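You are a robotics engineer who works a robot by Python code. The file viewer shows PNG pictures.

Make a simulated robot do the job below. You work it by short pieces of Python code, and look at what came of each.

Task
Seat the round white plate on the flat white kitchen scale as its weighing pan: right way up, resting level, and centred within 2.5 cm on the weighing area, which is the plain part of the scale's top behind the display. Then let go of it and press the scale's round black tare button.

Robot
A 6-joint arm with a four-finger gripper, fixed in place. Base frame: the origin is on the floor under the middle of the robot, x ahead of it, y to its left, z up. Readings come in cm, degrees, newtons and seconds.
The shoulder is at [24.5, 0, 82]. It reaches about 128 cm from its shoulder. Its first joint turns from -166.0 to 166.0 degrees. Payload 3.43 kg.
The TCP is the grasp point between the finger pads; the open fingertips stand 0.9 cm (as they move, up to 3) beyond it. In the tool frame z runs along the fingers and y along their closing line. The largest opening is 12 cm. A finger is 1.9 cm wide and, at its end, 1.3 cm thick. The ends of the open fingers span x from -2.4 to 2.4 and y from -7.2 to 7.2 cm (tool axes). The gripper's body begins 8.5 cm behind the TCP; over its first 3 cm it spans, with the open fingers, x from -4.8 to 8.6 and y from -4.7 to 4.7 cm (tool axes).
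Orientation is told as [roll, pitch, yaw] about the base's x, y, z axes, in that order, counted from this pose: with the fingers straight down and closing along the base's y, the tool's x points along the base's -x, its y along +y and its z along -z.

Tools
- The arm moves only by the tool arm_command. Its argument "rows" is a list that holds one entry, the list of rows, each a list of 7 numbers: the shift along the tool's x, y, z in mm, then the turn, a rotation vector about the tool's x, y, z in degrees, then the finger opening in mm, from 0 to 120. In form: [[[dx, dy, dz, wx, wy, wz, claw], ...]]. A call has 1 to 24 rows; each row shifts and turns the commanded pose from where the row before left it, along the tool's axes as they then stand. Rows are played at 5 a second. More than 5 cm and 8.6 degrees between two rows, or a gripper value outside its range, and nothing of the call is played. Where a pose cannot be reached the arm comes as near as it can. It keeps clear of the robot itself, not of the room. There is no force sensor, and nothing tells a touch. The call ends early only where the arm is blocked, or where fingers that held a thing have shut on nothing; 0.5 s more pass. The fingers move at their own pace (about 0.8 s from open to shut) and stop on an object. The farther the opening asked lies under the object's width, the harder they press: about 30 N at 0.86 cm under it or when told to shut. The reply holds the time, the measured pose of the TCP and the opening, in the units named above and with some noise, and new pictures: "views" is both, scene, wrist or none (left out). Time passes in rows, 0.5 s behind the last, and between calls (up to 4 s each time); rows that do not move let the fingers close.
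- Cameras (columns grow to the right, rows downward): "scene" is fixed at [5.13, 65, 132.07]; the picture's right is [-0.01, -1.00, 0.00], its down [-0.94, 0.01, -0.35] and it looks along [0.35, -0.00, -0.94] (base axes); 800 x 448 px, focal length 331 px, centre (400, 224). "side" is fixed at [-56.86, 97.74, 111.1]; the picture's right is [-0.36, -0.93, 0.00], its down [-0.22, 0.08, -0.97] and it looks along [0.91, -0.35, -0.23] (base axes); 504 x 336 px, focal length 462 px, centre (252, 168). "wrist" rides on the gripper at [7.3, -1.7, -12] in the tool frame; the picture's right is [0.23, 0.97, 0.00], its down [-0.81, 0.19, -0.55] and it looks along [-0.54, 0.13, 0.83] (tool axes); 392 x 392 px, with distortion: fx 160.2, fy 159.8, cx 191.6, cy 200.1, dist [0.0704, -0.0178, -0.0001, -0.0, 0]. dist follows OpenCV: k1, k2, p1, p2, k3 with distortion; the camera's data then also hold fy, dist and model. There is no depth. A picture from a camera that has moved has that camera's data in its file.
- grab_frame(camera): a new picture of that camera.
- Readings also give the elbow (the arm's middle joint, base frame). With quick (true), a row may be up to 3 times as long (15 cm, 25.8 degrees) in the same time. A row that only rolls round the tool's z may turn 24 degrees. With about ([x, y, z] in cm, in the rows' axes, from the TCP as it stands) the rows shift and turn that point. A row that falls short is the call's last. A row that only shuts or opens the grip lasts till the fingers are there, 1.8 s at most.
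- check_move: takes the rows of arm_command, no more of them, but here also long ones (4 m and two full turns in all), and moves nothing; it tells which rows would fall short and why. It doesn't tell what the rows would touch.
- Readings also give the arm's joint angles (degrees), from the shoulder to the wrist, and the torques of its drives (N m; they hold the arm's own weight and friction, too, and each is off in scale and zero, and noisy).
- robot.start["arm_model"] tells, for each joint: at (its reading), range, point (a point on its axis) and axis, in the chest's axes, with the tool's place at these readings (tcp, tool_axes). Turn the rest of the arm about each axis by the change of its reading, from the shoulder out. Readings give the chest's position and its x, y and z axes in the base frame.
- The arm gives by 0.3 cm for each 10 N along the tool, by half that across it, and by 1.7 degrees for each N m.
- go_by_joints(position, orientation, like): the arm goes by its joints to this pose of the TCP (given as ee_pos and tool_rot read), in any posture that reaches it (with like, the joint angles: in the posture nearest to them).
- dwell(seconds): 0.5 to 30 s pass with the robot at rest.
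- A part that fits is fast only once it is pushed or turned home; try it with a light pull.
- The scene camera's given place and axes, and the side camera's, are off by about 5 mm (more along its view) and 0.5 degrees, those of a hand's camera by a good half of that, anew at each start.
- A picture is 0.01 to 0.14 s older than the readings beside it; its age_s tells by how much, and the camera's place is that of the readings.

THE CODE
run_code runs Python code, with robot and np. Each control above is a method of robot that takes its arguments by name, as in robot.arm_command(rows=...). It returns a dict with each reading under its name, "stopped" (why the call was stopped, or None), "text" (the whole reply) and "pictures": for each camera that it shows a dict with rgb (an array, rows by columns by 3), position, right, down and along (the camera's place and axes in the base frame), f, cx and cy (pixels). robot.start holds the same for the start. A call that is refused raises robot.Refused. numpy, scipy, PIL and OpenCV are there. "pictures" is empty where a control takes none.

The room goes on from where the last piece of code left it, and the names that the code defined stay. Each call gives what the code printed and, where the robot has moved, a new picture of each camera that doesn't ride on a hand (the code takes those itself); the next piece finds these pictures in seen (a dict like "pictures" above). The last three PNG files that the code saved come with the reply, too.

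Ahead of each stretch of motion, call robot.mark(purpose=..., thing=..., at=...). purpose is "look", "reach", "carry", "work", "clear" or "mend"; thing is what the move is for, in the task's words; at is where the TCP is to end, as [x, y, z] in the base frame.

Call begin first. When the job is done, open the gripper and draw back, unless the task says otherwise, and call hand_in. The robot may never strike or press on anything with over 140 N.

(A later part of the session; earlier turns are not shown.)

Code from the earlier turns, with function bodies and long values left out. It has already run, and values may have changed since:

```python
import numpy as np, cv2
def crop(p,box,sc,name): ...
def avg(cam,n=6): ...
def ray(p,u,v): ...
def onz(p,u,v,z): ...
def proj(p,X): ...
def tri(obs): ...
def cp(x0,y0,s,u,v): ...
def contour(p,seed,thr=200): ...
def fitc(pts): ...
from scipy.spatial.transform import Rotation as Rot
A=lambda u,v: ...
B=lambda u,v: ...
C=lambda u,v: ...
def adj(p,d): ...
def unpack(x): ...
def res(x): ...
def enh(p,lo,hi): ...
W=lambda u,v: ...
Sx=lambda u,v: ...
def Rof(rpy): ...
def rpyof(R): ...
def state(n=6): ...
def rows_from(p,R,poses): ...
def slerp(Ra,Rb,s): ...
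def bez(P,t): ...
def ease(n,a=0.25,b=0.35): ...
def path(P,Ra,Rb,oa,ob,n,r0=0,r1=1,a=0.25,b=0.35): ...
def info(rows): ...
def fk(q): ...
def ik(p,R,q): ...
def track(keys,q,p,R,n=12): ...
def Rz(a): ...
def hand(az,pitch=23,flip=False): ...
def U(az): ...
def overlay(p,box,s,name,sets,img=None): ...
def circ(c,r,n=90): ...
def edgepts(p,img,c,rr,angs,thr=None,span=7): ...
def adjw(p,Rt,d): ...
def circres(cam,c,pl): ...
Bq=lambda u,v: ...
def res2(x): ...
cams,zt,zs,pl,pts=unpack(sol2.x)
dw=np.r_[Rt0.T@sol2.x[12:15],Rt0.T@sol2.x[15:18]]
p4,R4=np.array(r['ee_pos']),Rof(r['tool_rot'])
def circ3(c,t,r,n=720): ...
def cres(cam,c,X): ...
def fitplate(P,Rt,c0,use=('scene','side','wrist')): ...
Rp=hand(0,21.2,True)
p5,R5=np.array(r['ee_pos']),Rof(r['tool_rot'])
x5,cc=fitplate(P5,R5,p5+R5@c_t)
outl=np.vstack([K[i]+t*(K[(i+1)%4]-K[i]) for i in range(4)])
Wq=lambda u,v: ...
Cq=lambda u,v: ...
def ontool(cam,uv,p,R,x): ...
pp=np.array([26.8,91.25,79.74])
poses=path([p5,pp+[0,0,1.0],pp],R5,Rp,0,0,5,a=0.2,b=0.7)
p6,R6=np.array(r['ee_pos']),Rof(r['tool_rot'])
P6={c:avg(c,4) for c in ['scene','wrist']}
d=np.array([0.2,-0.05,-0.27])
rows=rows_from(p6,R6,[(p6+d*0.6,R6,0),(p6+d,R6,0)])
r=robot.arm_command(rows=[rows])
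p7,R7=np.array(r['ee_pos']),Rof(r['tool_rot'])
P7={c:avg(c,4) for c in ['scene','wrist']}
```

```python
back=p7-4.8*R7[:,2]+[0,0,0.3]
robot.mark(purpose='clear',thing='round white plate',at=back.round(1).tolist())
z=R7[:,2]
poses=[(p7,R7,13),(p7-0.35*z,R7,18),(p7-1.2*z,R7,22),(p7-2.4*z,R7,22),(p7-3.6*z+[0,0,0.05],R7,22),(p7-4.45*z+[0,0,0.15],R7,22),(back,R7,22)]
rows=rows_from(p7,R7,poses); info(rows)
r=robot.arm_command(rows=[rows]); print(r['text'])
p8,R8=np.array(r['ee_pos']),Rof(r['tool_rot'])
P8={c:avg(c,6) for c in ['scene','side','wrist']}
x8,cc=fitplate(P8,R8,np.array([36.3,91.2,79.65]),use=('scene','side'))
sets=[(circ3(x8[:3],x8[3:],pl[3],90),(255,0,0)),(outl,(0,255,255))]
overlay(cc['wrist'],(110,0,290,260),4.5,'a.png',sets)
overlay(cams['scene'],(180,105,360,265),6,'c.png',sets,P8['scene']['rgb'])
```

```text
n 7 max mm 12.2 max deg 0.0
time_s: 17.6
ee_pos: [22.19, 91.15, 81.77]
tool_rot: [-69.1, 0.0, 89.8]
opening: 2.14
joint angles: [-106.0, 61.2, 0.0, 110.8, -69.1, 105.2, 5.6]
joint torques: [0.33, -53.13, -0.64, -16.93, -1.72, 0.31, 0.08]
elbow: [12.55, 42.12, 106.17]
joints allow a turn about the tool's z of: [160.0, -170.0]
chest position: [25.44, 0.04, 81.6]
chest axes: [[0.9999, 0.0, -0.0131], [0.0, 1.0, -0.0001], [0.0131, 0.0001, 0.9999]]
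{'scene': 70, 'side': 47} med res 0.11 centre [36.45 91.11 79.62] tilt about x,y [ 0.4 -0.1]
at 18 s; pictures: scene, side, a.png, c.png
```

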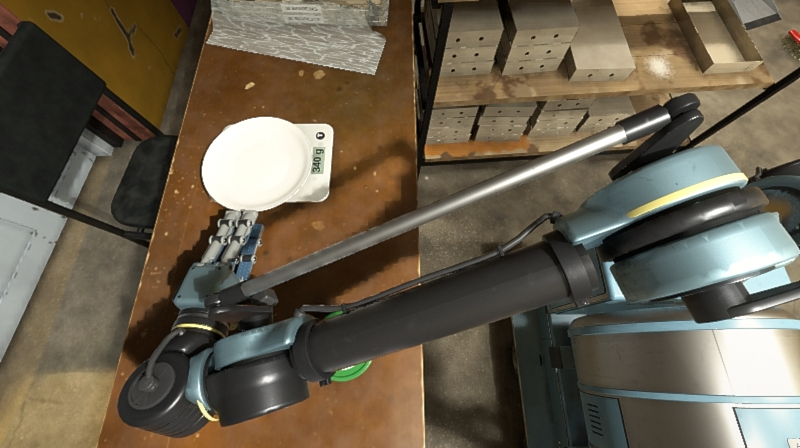

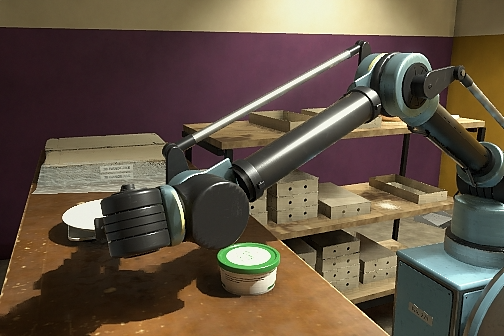

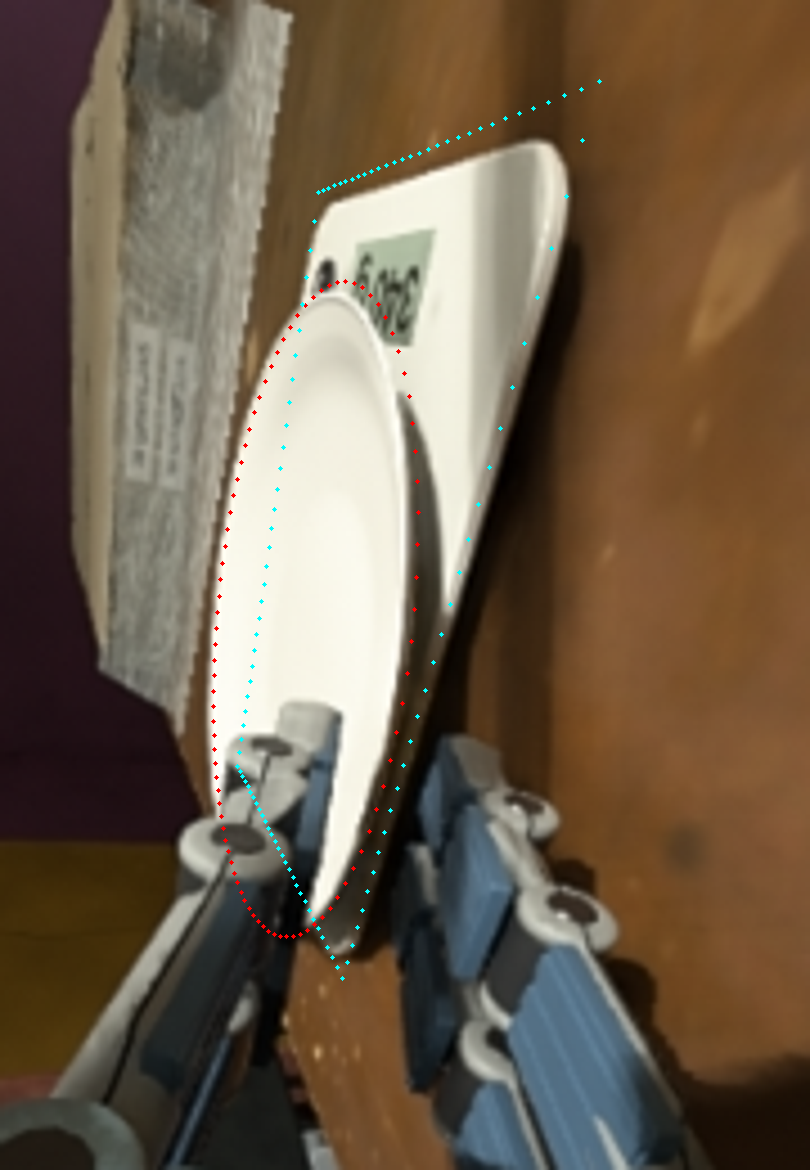

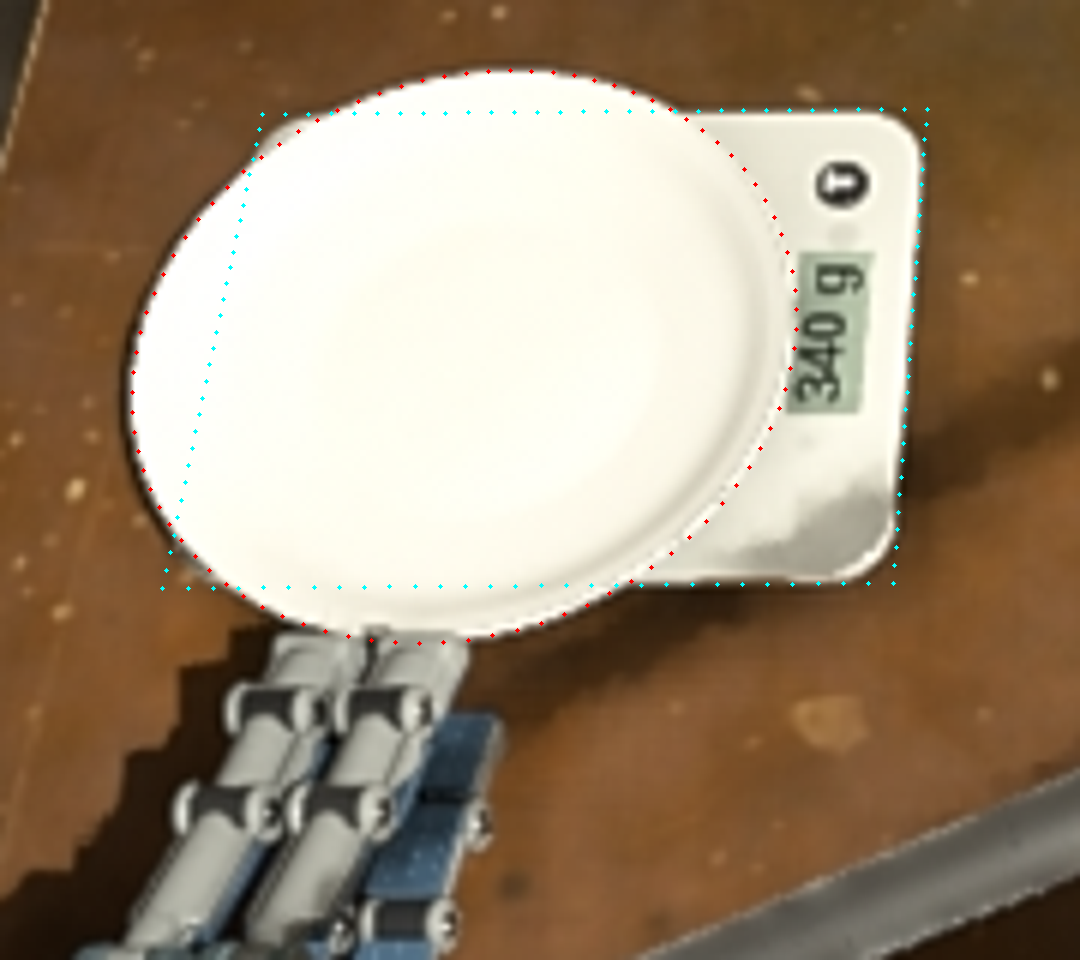

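```python
print(tri([(cc['wrist'],*cp(110,0,4.5,324,276)),(cams['scene'],*cp(180,105,6,842,184))]))
btn=np.array([43.35,80.8,77.95]); tipc=np.array([-2.0,0.85,2.65])
def presspose(az,pitch,lean): return Rot.from_rotvec(U(az)*np.radians(-lean)).as_matrix()@hand(az,pitch,True)
def handpts(o):
    h=o/20; Q=[]
    for x in np.linspace(-2.4,2.4,7):
        for s in (-1,1):
            Q+=[[x,s*h,2.8],[x,s*(h+1.2),2.6],[x,s*(h+1.3),1.2],[x*1.1,s*(h+2.0),-0.4],[x*1.1,s*(h+1.2),0.3],[x,s*h,1.2],[x,s*h,0],[x*1.1,s*(h+2.0),-4]]
    Q+=[[x,y,z] for x in(-4.8,0,8.6) for y in (-4.7,4.7) for z in (-8.5,-15)]
    return np.array(Q)
def clear(P,Q,o):
    X=P+handpts(o)@Q.T; rr=np.linalg.norm(X[:,:2]-[36.5,91.3],axis=1)
    return np.hypot(np.maximum(rr-10,0),np.maximum(X[:,2]-79.8,0)).min(), X[:,2].min()
Rb=presspose(15,72,14); pb=btn-Rb@tipc; print(Rb.round(2),pb,clear(pb,Rb,0))
for x in(-2.2,-0.5,0.5,2.4):
    print([ (pb+Rb@[x,y,2.65]).round(2).tolist() for y in (1,-1)])
hb=pb+[0,0,1.5]
poses=path([p8,p8+[-1.5,0,7],hb+[-3,-1,9],hb],R8,Rb,22,0,14,r0=0.03,r1=0.9,a=0.25,b=0.45)
poses=[(P,Q,(22 if i<3 else 0)) for i,(P,Q,o) in enumerate(poses)]
rows=rows_from(p8,R8,poses); info(rows)
for P,Q,o in poses: print(P.round(1),np.round(clear(P,Q,o),1),np.round(clear(P,Q,22),1))
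print(robot.check_move(rows=[rows+rows_from(hb,Rb,[(pb-[0,0,0.5],Rb,0)])])['text'])
```

```text
(array([43.0779344 , 80.49602398, 78.06032073]), [array([-0.2,  0.4]), array([0.3, 0.1])])
[[ 0.25 -0.9   0.36]
 [-0.94 -0.32 -0.14]
 [ 0.24 -0.3  -0.92]] [43.6678702  79.57313498 81.13414207] (np.float64(0.9597461753940952), np.float64(77.7944282912745))
[[43.16, 80.94, 77.86], [44.96, 81.58, 78.46]]
[[43.59, 79.35, 78.27], [45.39, 79.98, 78.87]]
[[43.84, 78.41, 78.51], [45.64, 79.05, 79.11]]
[[44.32, 76.63, 78.97], [46.12, 77.27, 79.57]]
n 14 max mm 32.6 max deg 6.7
[22.1 91.1 82.2] [ 2.2 79.2] [ 2.2 79.2]
[22.3 90.9 83.6] [ 2.7 80.4] [ 2.7 80.4]
[23.5 89.9 85.3] [ 2.9 82. ] [ 2.9 82. ]
[25.8 88.3 86.9] [ 4.4 84.2] [ 3.5 83.3]
[28.5 86.6 87.8] [ 5.1 84.9] [ 4.3 84.1]
[31.3 85.  88.2] [ 5.4 85.2] [ 4.6 84.4]
[34.1 83.4 88.3] [ 5.3 85.1] [ 4.6 84.4]
[37.  81.9 87.9] [ 4.8 84.6] [ 4.2 84. ]
[39.4 80.7 87. ] [ 3.9 83.7] [ 3.4 83.2]
[41.3 80.  85.9] [ 2.8 82.6] [ 2.5 82.2]
[42.6 79.6 84.7] [ 2.1 81.3] [ 1.8 81. ]
[43.3 79.5 83.6] [ 2.  80.2] [ 1.8 79.9]
[43.6 79.5 82.9] [ 1.9 79.5] [ 1.6 79.2]
[43.7 79.6 82.6] [ 1.8 79.3] [ 1.5 79. ]
every row is in reach
at 18 s; pictures: scene, side
```

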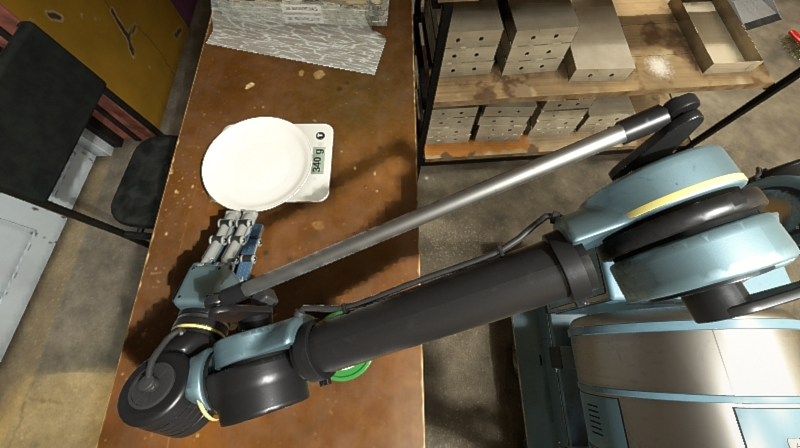

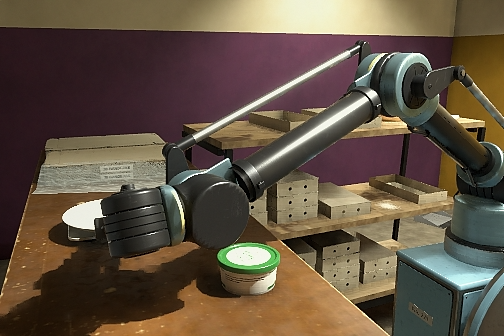

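```python
btn=np.array([43.2,80.65,78.0])
Rb=presspose(30,72,13); pb=btn-Rb@tipc; print(pb,clear(pb,Rb,0),clear(pb-[0,0,.3],Rb,0))
hb=pb+[0,0,1.5]
poses=path([p8,p8+[-1.5,0,7],hb+[-3,-1,9],hb],R8,Rb,22,0,14,r0=0.03,r1=0.92,a=0.25,b=0.45)
poses=[(P,Q,(22 if i<3 else 0)) for i,(P,Q,o) in enumerate(poses)]
rows=rows_from(p8,R8,poses); info(rows)
cl=min(clear(P,Q,22)[0] for P,Q,o in poses); print(cl)
ck=robot.check_move(rows=[rows+rows_from(hb,Rb,[(pb-[0,0,0.5],Rb,0)])])['text']; print(ck)
assert 'every row' in ck and cl>1.3 and clear(pb,Rb,0)[0]>1
robot.mark(purpose='reach',thing='round black tare button',at=hb.round(1).tolist())
r=robot.arm_command(rows=[rows]); print(r['text'],hb,rpyof(Rb))
p9,R9=np.array(r['ee_pos']),Rof(r['tool_rot'])
P9={c:avg(c,6) for c in ['scene','side','wrist']}
cw=adjw(P9['wrist'],R9,dw)
ft=np.array([p9+R9@[x,y,2.65] for x in(-2.3,-.5,.5,2.3) for y in(-1.1,1.1)])
sets=[(circ(btn,0.9,20),(255,0,0)),(outl,(0,255,255)),(ft,(0,255,0))]
overlay(cw,(110,80,290,260),6,'a.png',sets)
overlay(cams['side'],(120,165,210,235),12,'b.png',sets,P9['side']['rgb'])
overlay(cams['scene'],(270,85,370,185),10,'c.png',sets,P9['scene']['rgb'])
```

```text
[43.85226403 79.49925156 81.16153913] (np.float64(1.4914136503448367), np.float64(77.8509697101422)) (np.float64(1.4858807253741624), np.float64(77.5509697101422))
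n 14 max mm 32.8 max deg 7.0
2.0863540769058715
every row is in reach
time_s: 20.7
ee_pos: [44.02, 79.67, 82.65]
tool_rot: [-17.7, 13.2, 120.4]
opening: 0.0
joint angles: [-83.5, 36.8, 0.0, 111.6, -22.6, 89.5, -38.8]
joint torques: [0.87, -42.35, -1.05, -17.69, -0.65, 0.19, 0.17]
elbow: [27.83, 29.73, 121.87]
joints allow a turn about the tool's z of: [210.0, -130.0]
chest position: [25.46, 0.04, 81.6]
chest axes: [[0.9999, 0.0, -0.0132], [0.0, 1.0, -0.0001], [0.0132, 0.0001, 0.9999]] [43.85226403 79.49925156 82.66153913] [-18.  13. 120.]
at 21 s; pictures: scene, side, a.png, b.png, c.png
```

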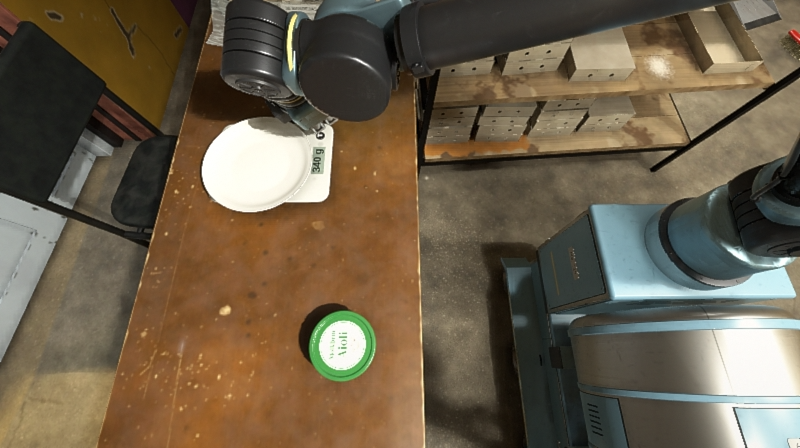

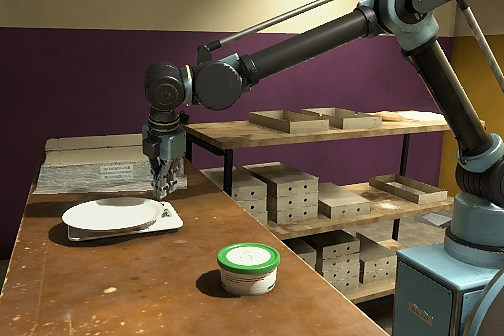

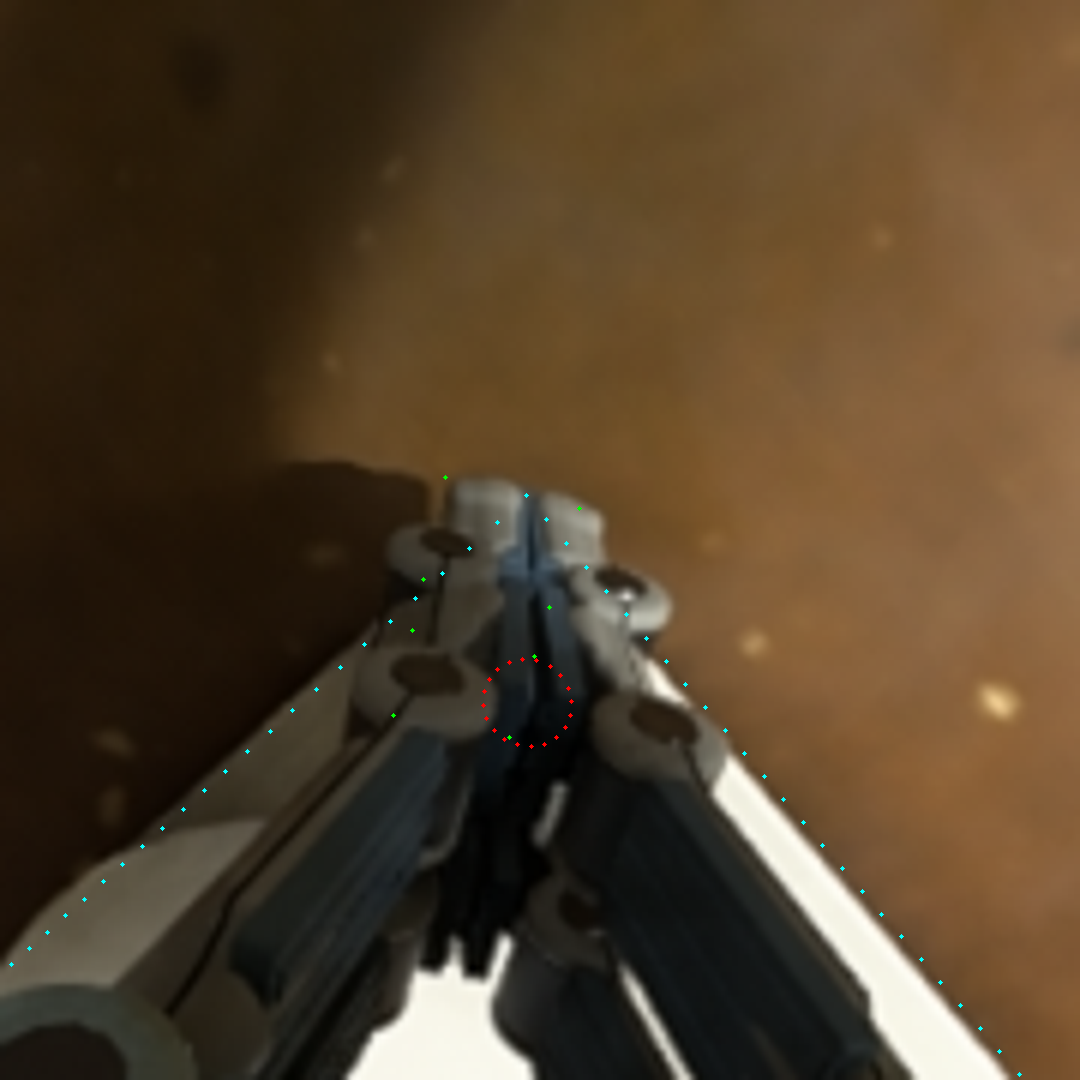

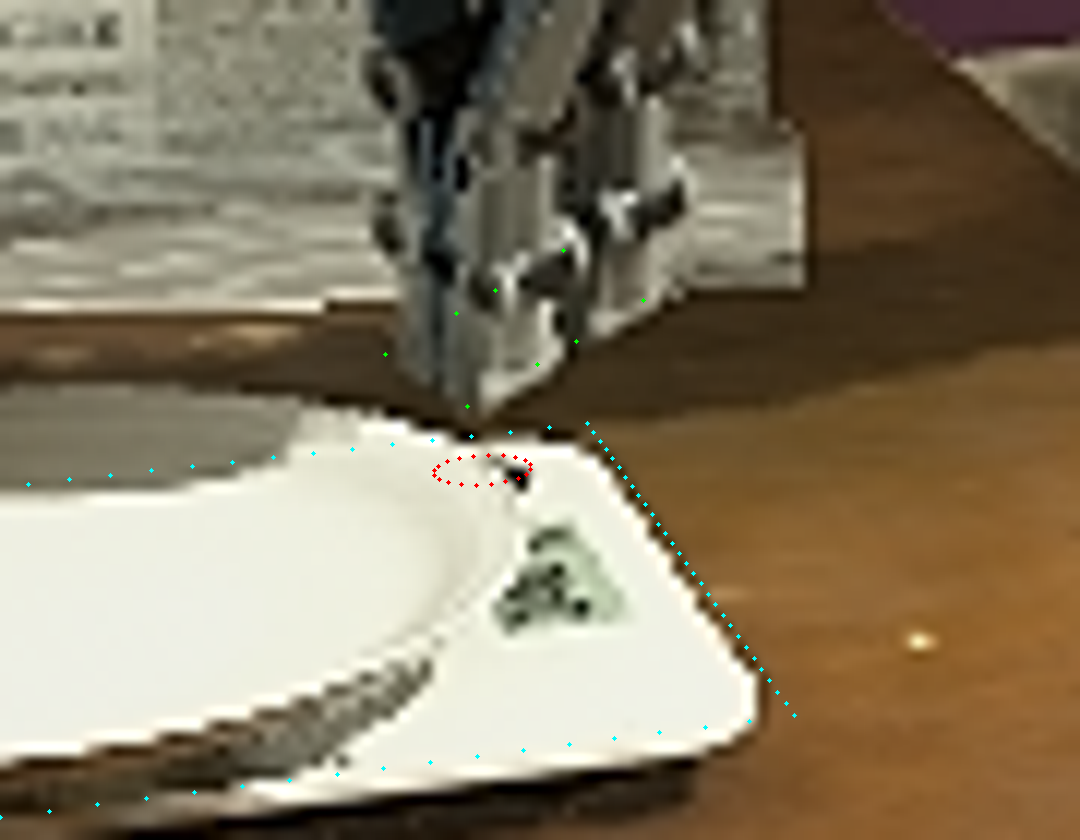

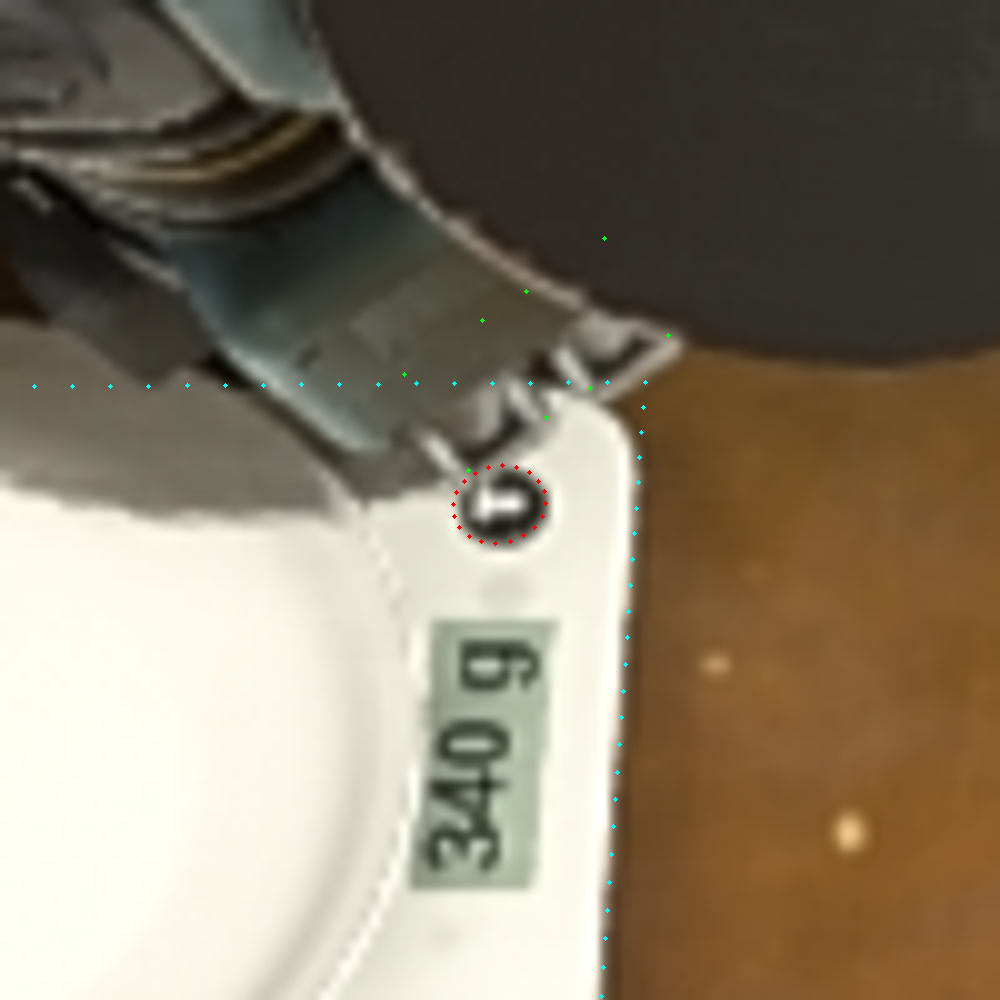

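```python
pe=pb+[0.05,0.0,-0.38]
robot.mark(purpose='work',thing='round black tare button',at=pe.round(1).tolist())
poses=[(np.r_[pe[:2],z_],R9,0) for z_ in p9[2]+(pe[2]-p9[2])*np.array([0.3,0.62,0.85,1.0])]
rows=rows_from(p9,R9,poses); info(rows)
r=robot.arm_command(rows=[rows]); print(r['text'],pe)
p10,R10=np.array(r['ee_pos']),Rof(r['tool_rot'])
P10={c:avg(c,4) for c in ['scene','side']}
crop(P10['side'],(120,165,210,235),12,'b.png'); crop(P10['scene'],(270,85,370,185),10,'c.png')
```

```text
n 4 max mm 6.0 max deg 0.0
time_s: 21.7
ee_pos: [43.9, 79.59, 80.98]
tool_rot: [-17.8, 13.2, 120.3]
opening: 0.0
joint angles: [-83.6, 37.5, 0.0, 113.4, -22.7, 89.5, -38.6]
joint torques: [-3.25, -39.9, -1.08, -13.35, 1.09, 0.36, -0.01]
elbow: [27.74, 30.16, 121.5]
joints allow a turn about the tool's z of: [210.0, -130.0]
chest position: [25.45, 0.02, 81.6]
chest axes: [[0.9999, 0.0, -0.0132], [0.0, 1.0, 0.0002], [0.0132, -0.0002, 0.9999]] [43.90226403 79.49925156 80.78153913]
at 22 s; pictures: scene, side, b.png, c.png
```

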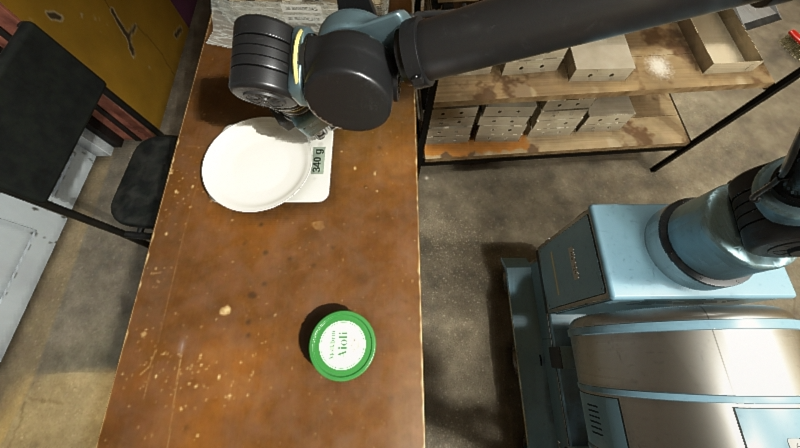

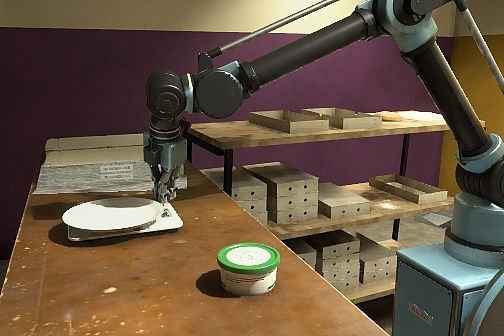

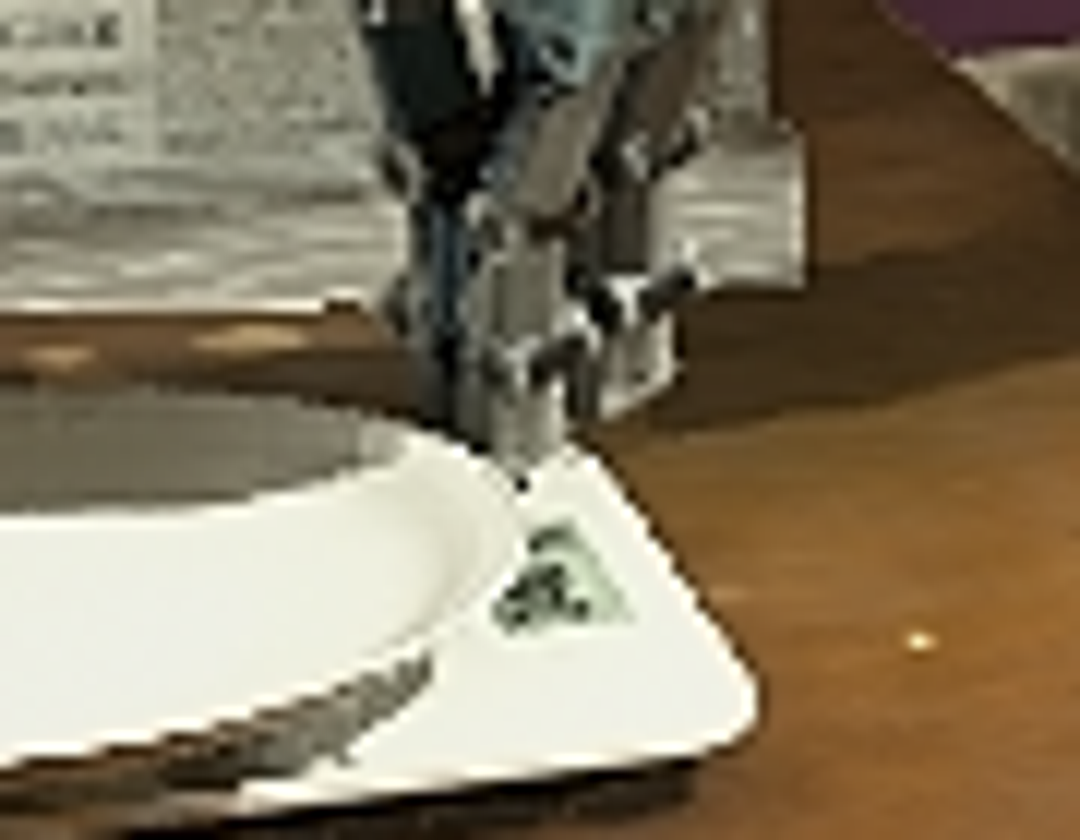

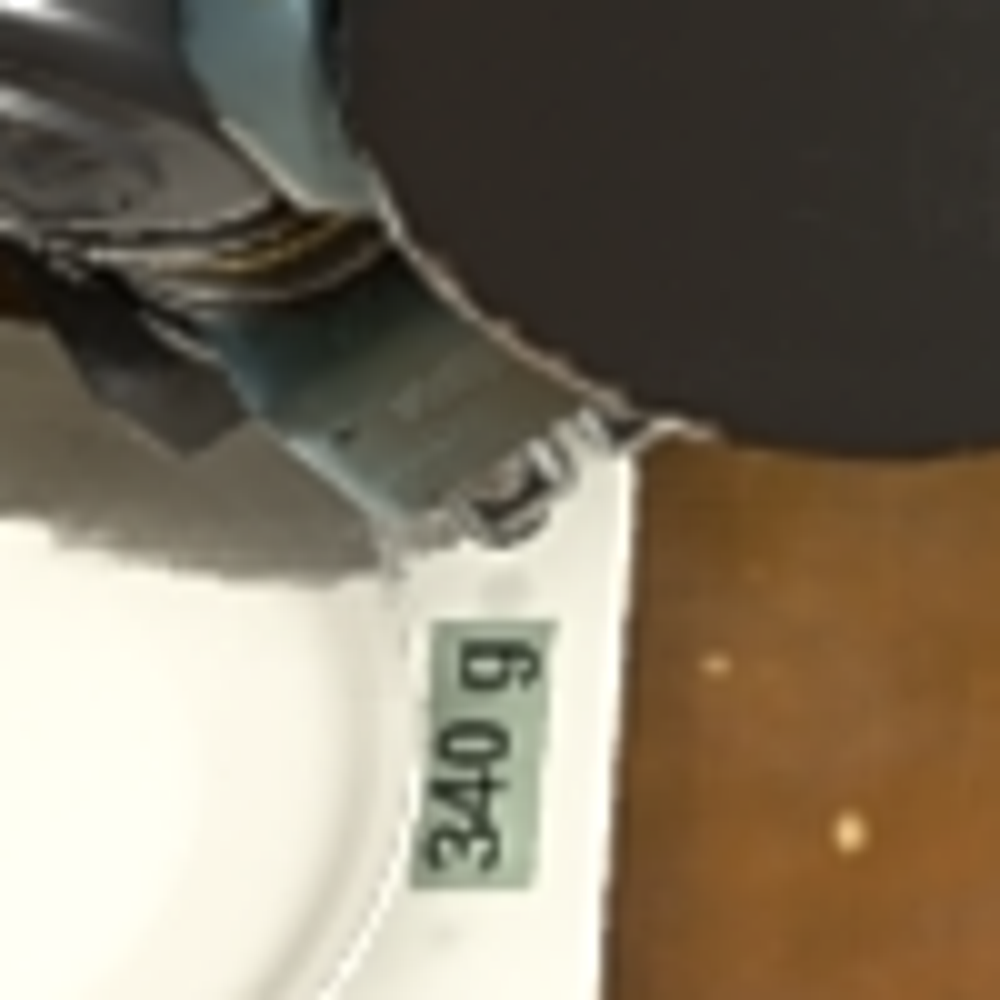

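```python
rows=rows_from(p10,R10,[(p10+[0,0,-0.16],R10,0)])
r=robot.arm_command(rows=[rows]); print(r['text'])
p11,R11=np.array(r['ee_pos']),Rof(r['tool_rot'])
P11={c:avg(c,4) for c in ['scene','side']}
crop(P11['side'],(120,165,210,235),12,'b.png'); crop(P11['scene'],(270,85,370,185),10,'c.png')
```

```text
time_s: 22.0
ee_pos: [43.89, 79.59, 80.97]
tool_rot: [-17.8, 13.1, 120.2]
opening: 0.0
joint angles: [-83.6, 37.5, 0.0, 113.4, -22.7, 89.4, -38.6]
joint torques: [-0.7, -36.21, -0.36, -12.27, 1.18, -0.67, 0.02]
elbow: [27.74, 30.16, 121.5]
joints allow a turn about the tool's z of: [210.0, -130.0]
chest position: [25.44, 0.0, 81.6]
chest axes: [[0.9999, 0.0, -0.013], [0.0, 1.0, 0.0005], [0.013, -0.0005, 0.9999]]
at 22 s; pictures: scene, side, b.png, c.png
```

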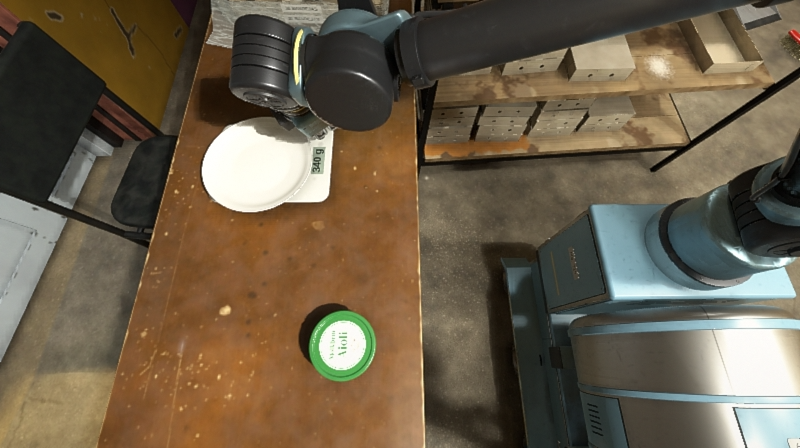

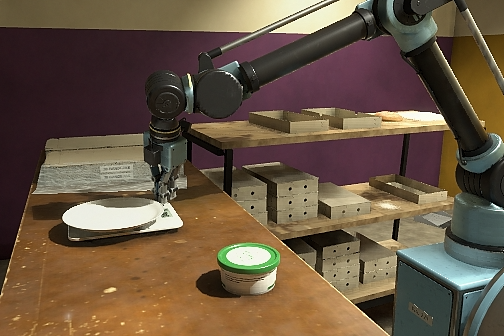

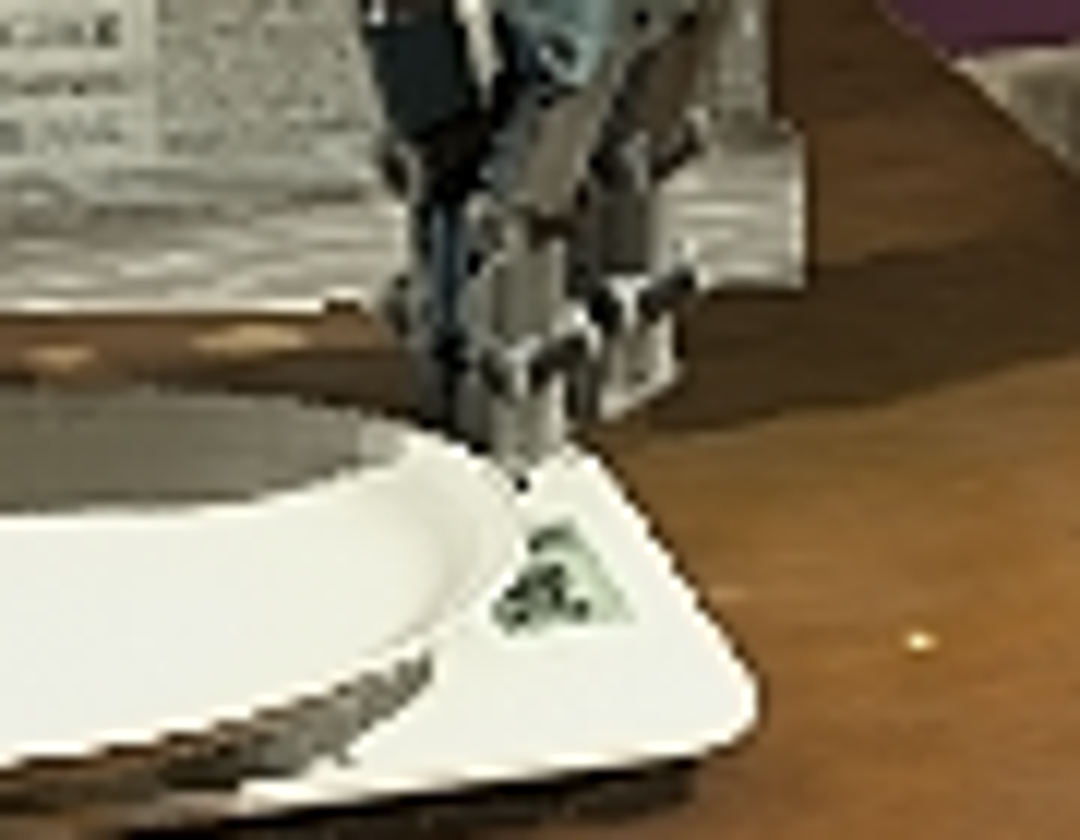

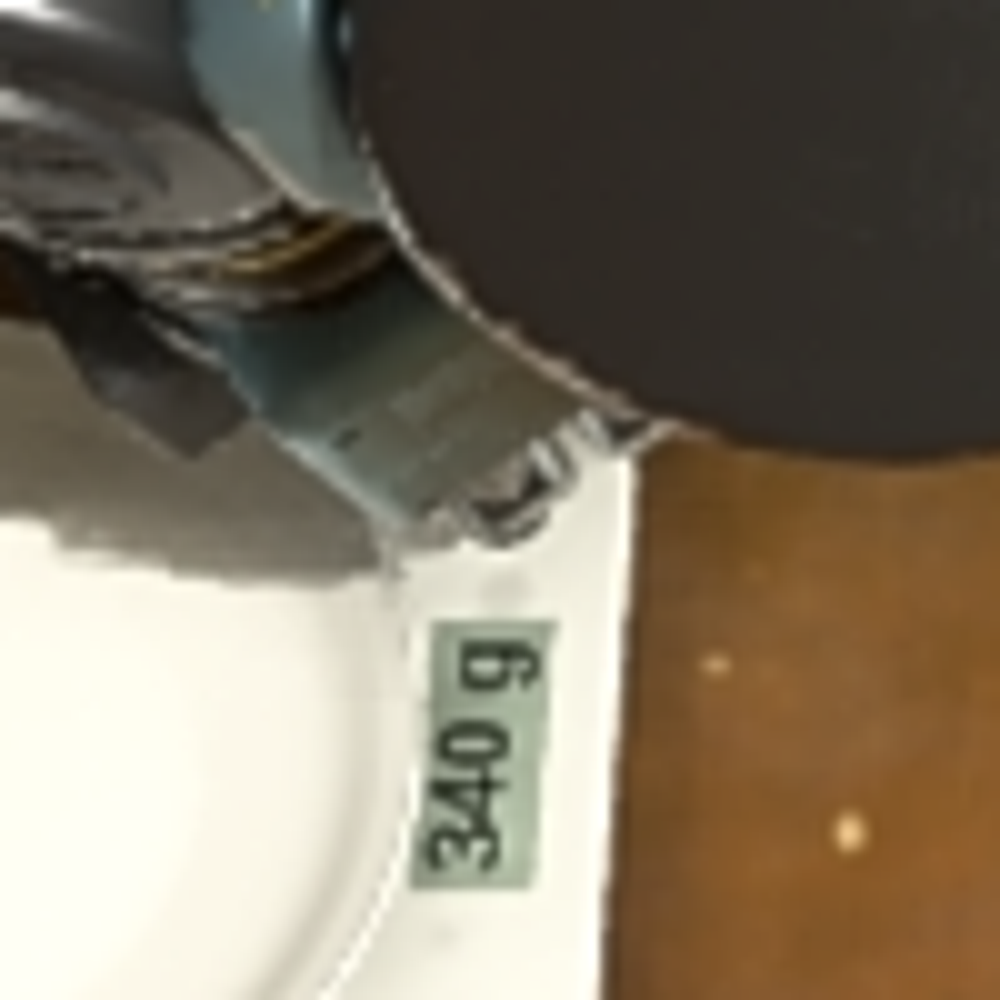

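```python
robot.mark(purpose='clear',thing='round black tare button',at=(p11+[0,0,3.6]).round(1).tolist())
rows=rows_from(p11,R11,[(p11+[0,0,h_],R11,0) for h_ in (0.6,1.8,3.2,4.0)])
r=robot.arm_command(rows=[rows]); print(r['text'])
p12,R12=np.array(r['ee_pos']),Rof(r['tool_rot'])
P12={c:avg(c,4) for c in ['scene','side']}
crop(P12['scene'],(270,85,370,185),8,'c.png')
```

```text
time_s: 23.1
ee_pos: [43.88, 79.31, 84.51]
tool_rot: [-17.5, 13.2, 120.4]
opening: 0.0
joint angles: [-83.5, 35.8, 0.0, 109.6, -22.6, 89.5, -38.8]
joint torques: [-0.36, -41.55, -0.23, -16.58, -0.6, 0.08, 0.03]
elbow: [27.76, 29.04, 122.34]
joints allow a turn about the tool's z of: [210.0, -130.0]
chest position: [25.45, 0.03, 81.6]
chest axes: [[0.9999, 0.0, -0.0132], [0.0, 1.0, 0.0], [0.0132, 0.0, 0.9999]]
at 23 s; pictures: scene, side, c.png
```

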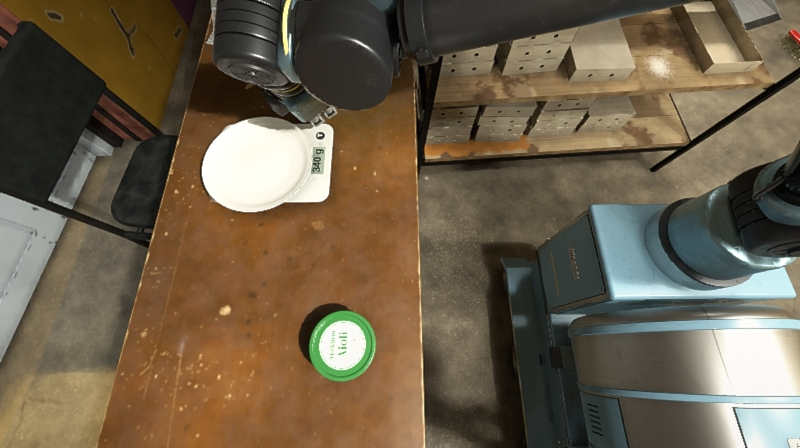

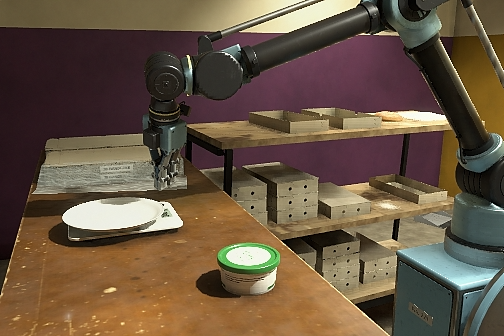

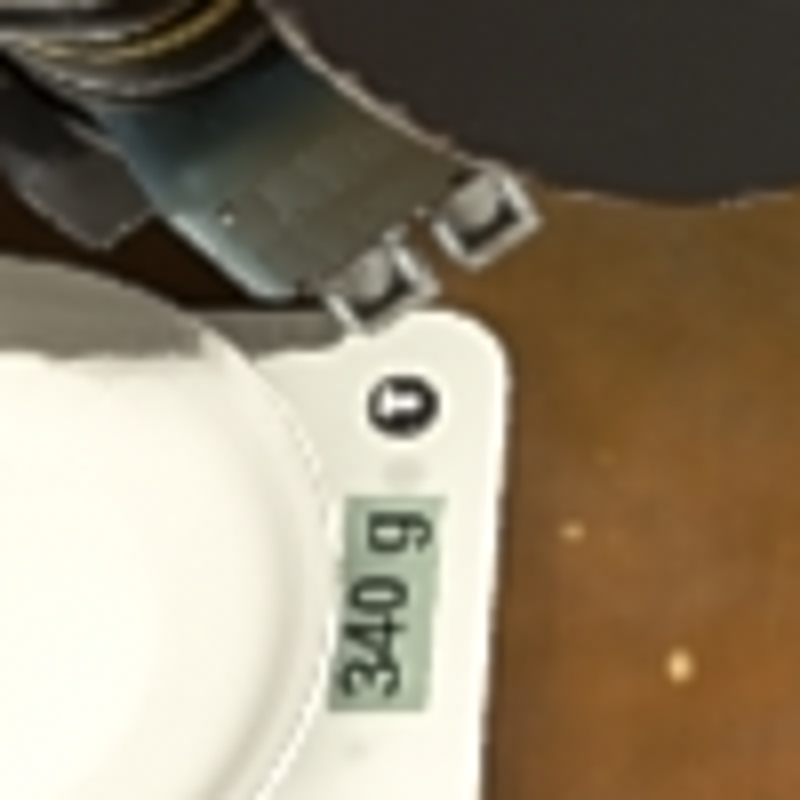

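```python
r=robot.dwell(seconds=1.5); print(r['text'])
p12,R12=np.array(r['ee_pos']),Rof(r['tool_rot'])
P12={c:avg(c,8) for c in ['scene','side','wrist']}
crop(P12['scene'],(270,85,370,185),8,'c.png')
cw=adjw(P12['wrist'],R12,dw)
ft=np.array([p12+R12@[x,y,2.65] for x in(-2.3,-.5,.5,2.3) for y in(-1.1,0,1.1)])
sets=[(circ(btn,0.9,20),(255,0,0)),(outl,(0,255,255)),(ft,(0,255,0))]
overlay(cw,(110,80,290,260),6,'a.png',sets)
overlay(cams['side'],(135,160,195,225),16,'b.png',sets,P12['side']['rgb'])
```

```text
time_s: 24.6
ee_pos: [43.88, 79.32, 84.5]
tool_rot: [-17.6, 13.2, 120.4]
opening: 0.0
joint angles: [-83.6, 35.8, 0.0, 109.6, -22.6, 89.5, -38.8]
joint torques: [0.13, -42.05, -0.74, -17.47, -0.54, 0.16, 0.06]
elbow: [27.76, 29.04, 122.34]
chest position: [25.45, 0.04, 81.6]
chest axes: [[0.9999, 0.0, -0.0132], [0.0, 1.0, -0.0001], [0.0132, 0.0001, 0.9999]]
at 25 s; pictures: scene, side, c.png, a.png, b.png
```

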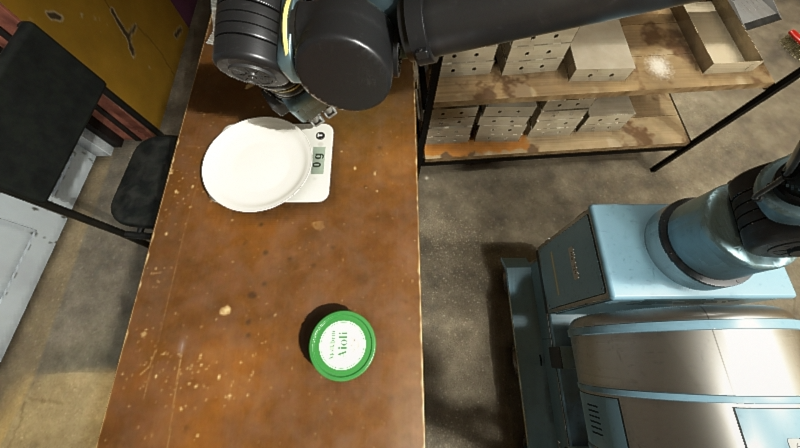

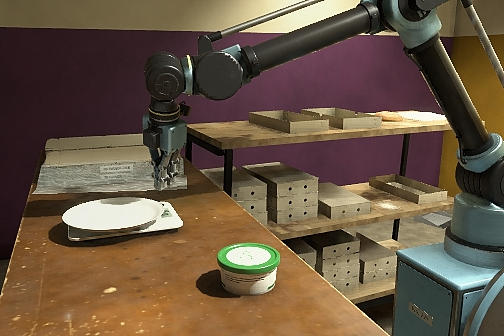

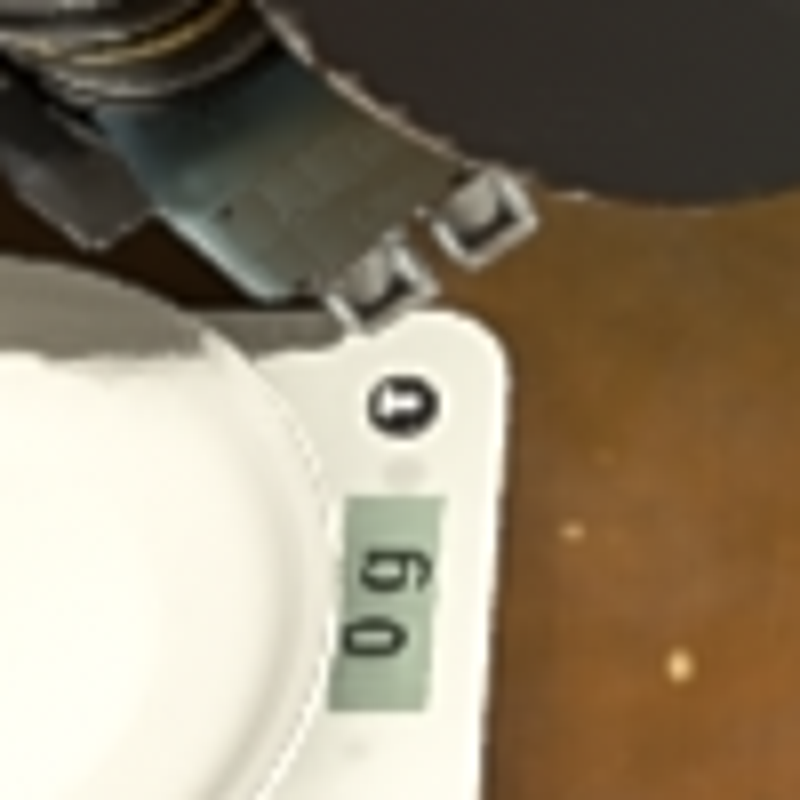

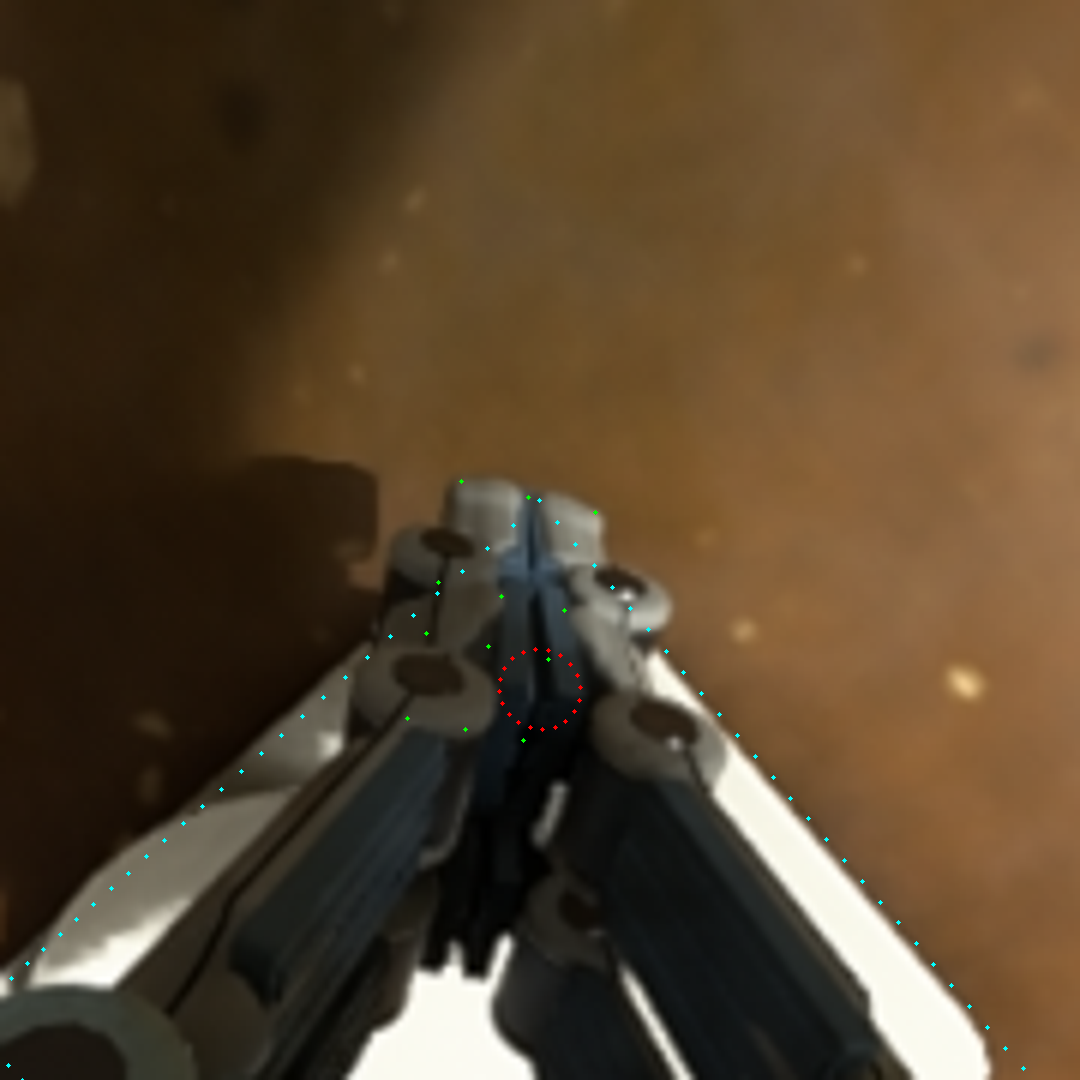

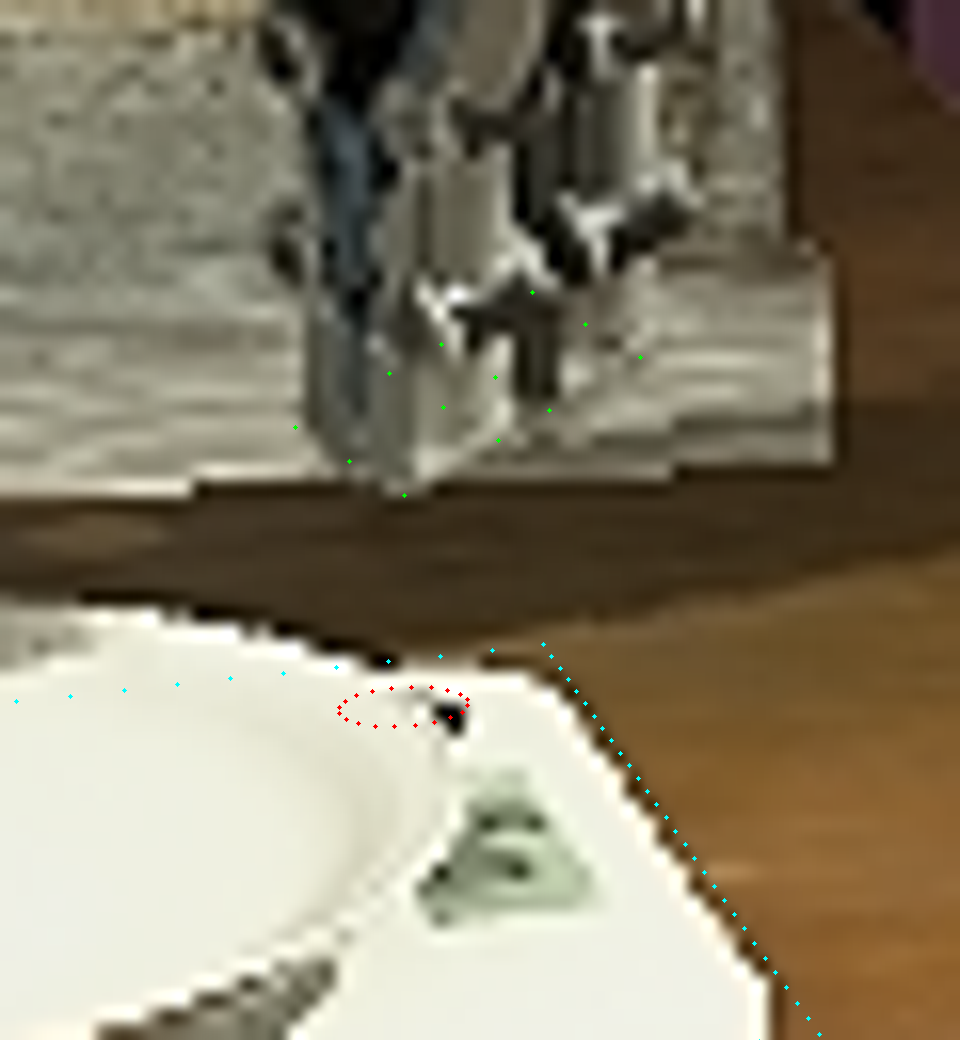

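```python
pf=p12+[-2,-11,14]
robot.mark(purpose='clear',thing='kitchen scale',at=pf.round(1).tolist())
poses=path([p12,p12+[0,-1,9],pf],R12,R12,0,120,8,r0=0.1,r1=0.85,a=0.3,b=0.4)
rows=rows_from(p12,R12,poses); info(rows)
r=robot.arm_command(rows=[rows]); print(r['text'])
Pf={c:avg(c,6) for c in ['scene','side','wrist']}
xf,cc=fitplate(Pf,Rof(r['tool_rot']),x8[:3],use=('scene','side'))
print('off centre',np.linalg.norm(xf[:2]-[37.7,90.9]).round(2))
crop(Pf['scene'],(180,105,360,235),6,'a.png'); crop(Pf['side'],(40,180,300,310),4.5,'b.png')
```

```text
n 8 max mm 35.8 max deg 0.0
time_s: 26.5
ee_pos: [41.79, 68.42, 98.44]
tool_rot: [-17.8, 13.1, 120.4]
opening: 11.96
joint angles: [-84.5, 18.8, 0.0, 100.1, -22.7, 89.7, -37.9]
joint torques: [0.18, -31.48, -0.89, -18.81, -0.66, 0.11, 0.17]
elbow: [26.09, 16.05, 129.32]
joints allow a turn about the tool's z of: [210.0, -130.0]
chest position: [25.45, 0.03, 81.6]
chest axes: [[0.9999, 0.0, -0.0132], [0.0, 1.0, 0.0], [0.0132, 0.0, 0.9999]]
{'scene': 77, 'side': 87} med res 0.14 centre [36.43 91.11 79.66] tilt about x,y [ 0.1 -0.1]
off centre 1.28
at 27 s; pictures: scene, side, a.png, b.png
```

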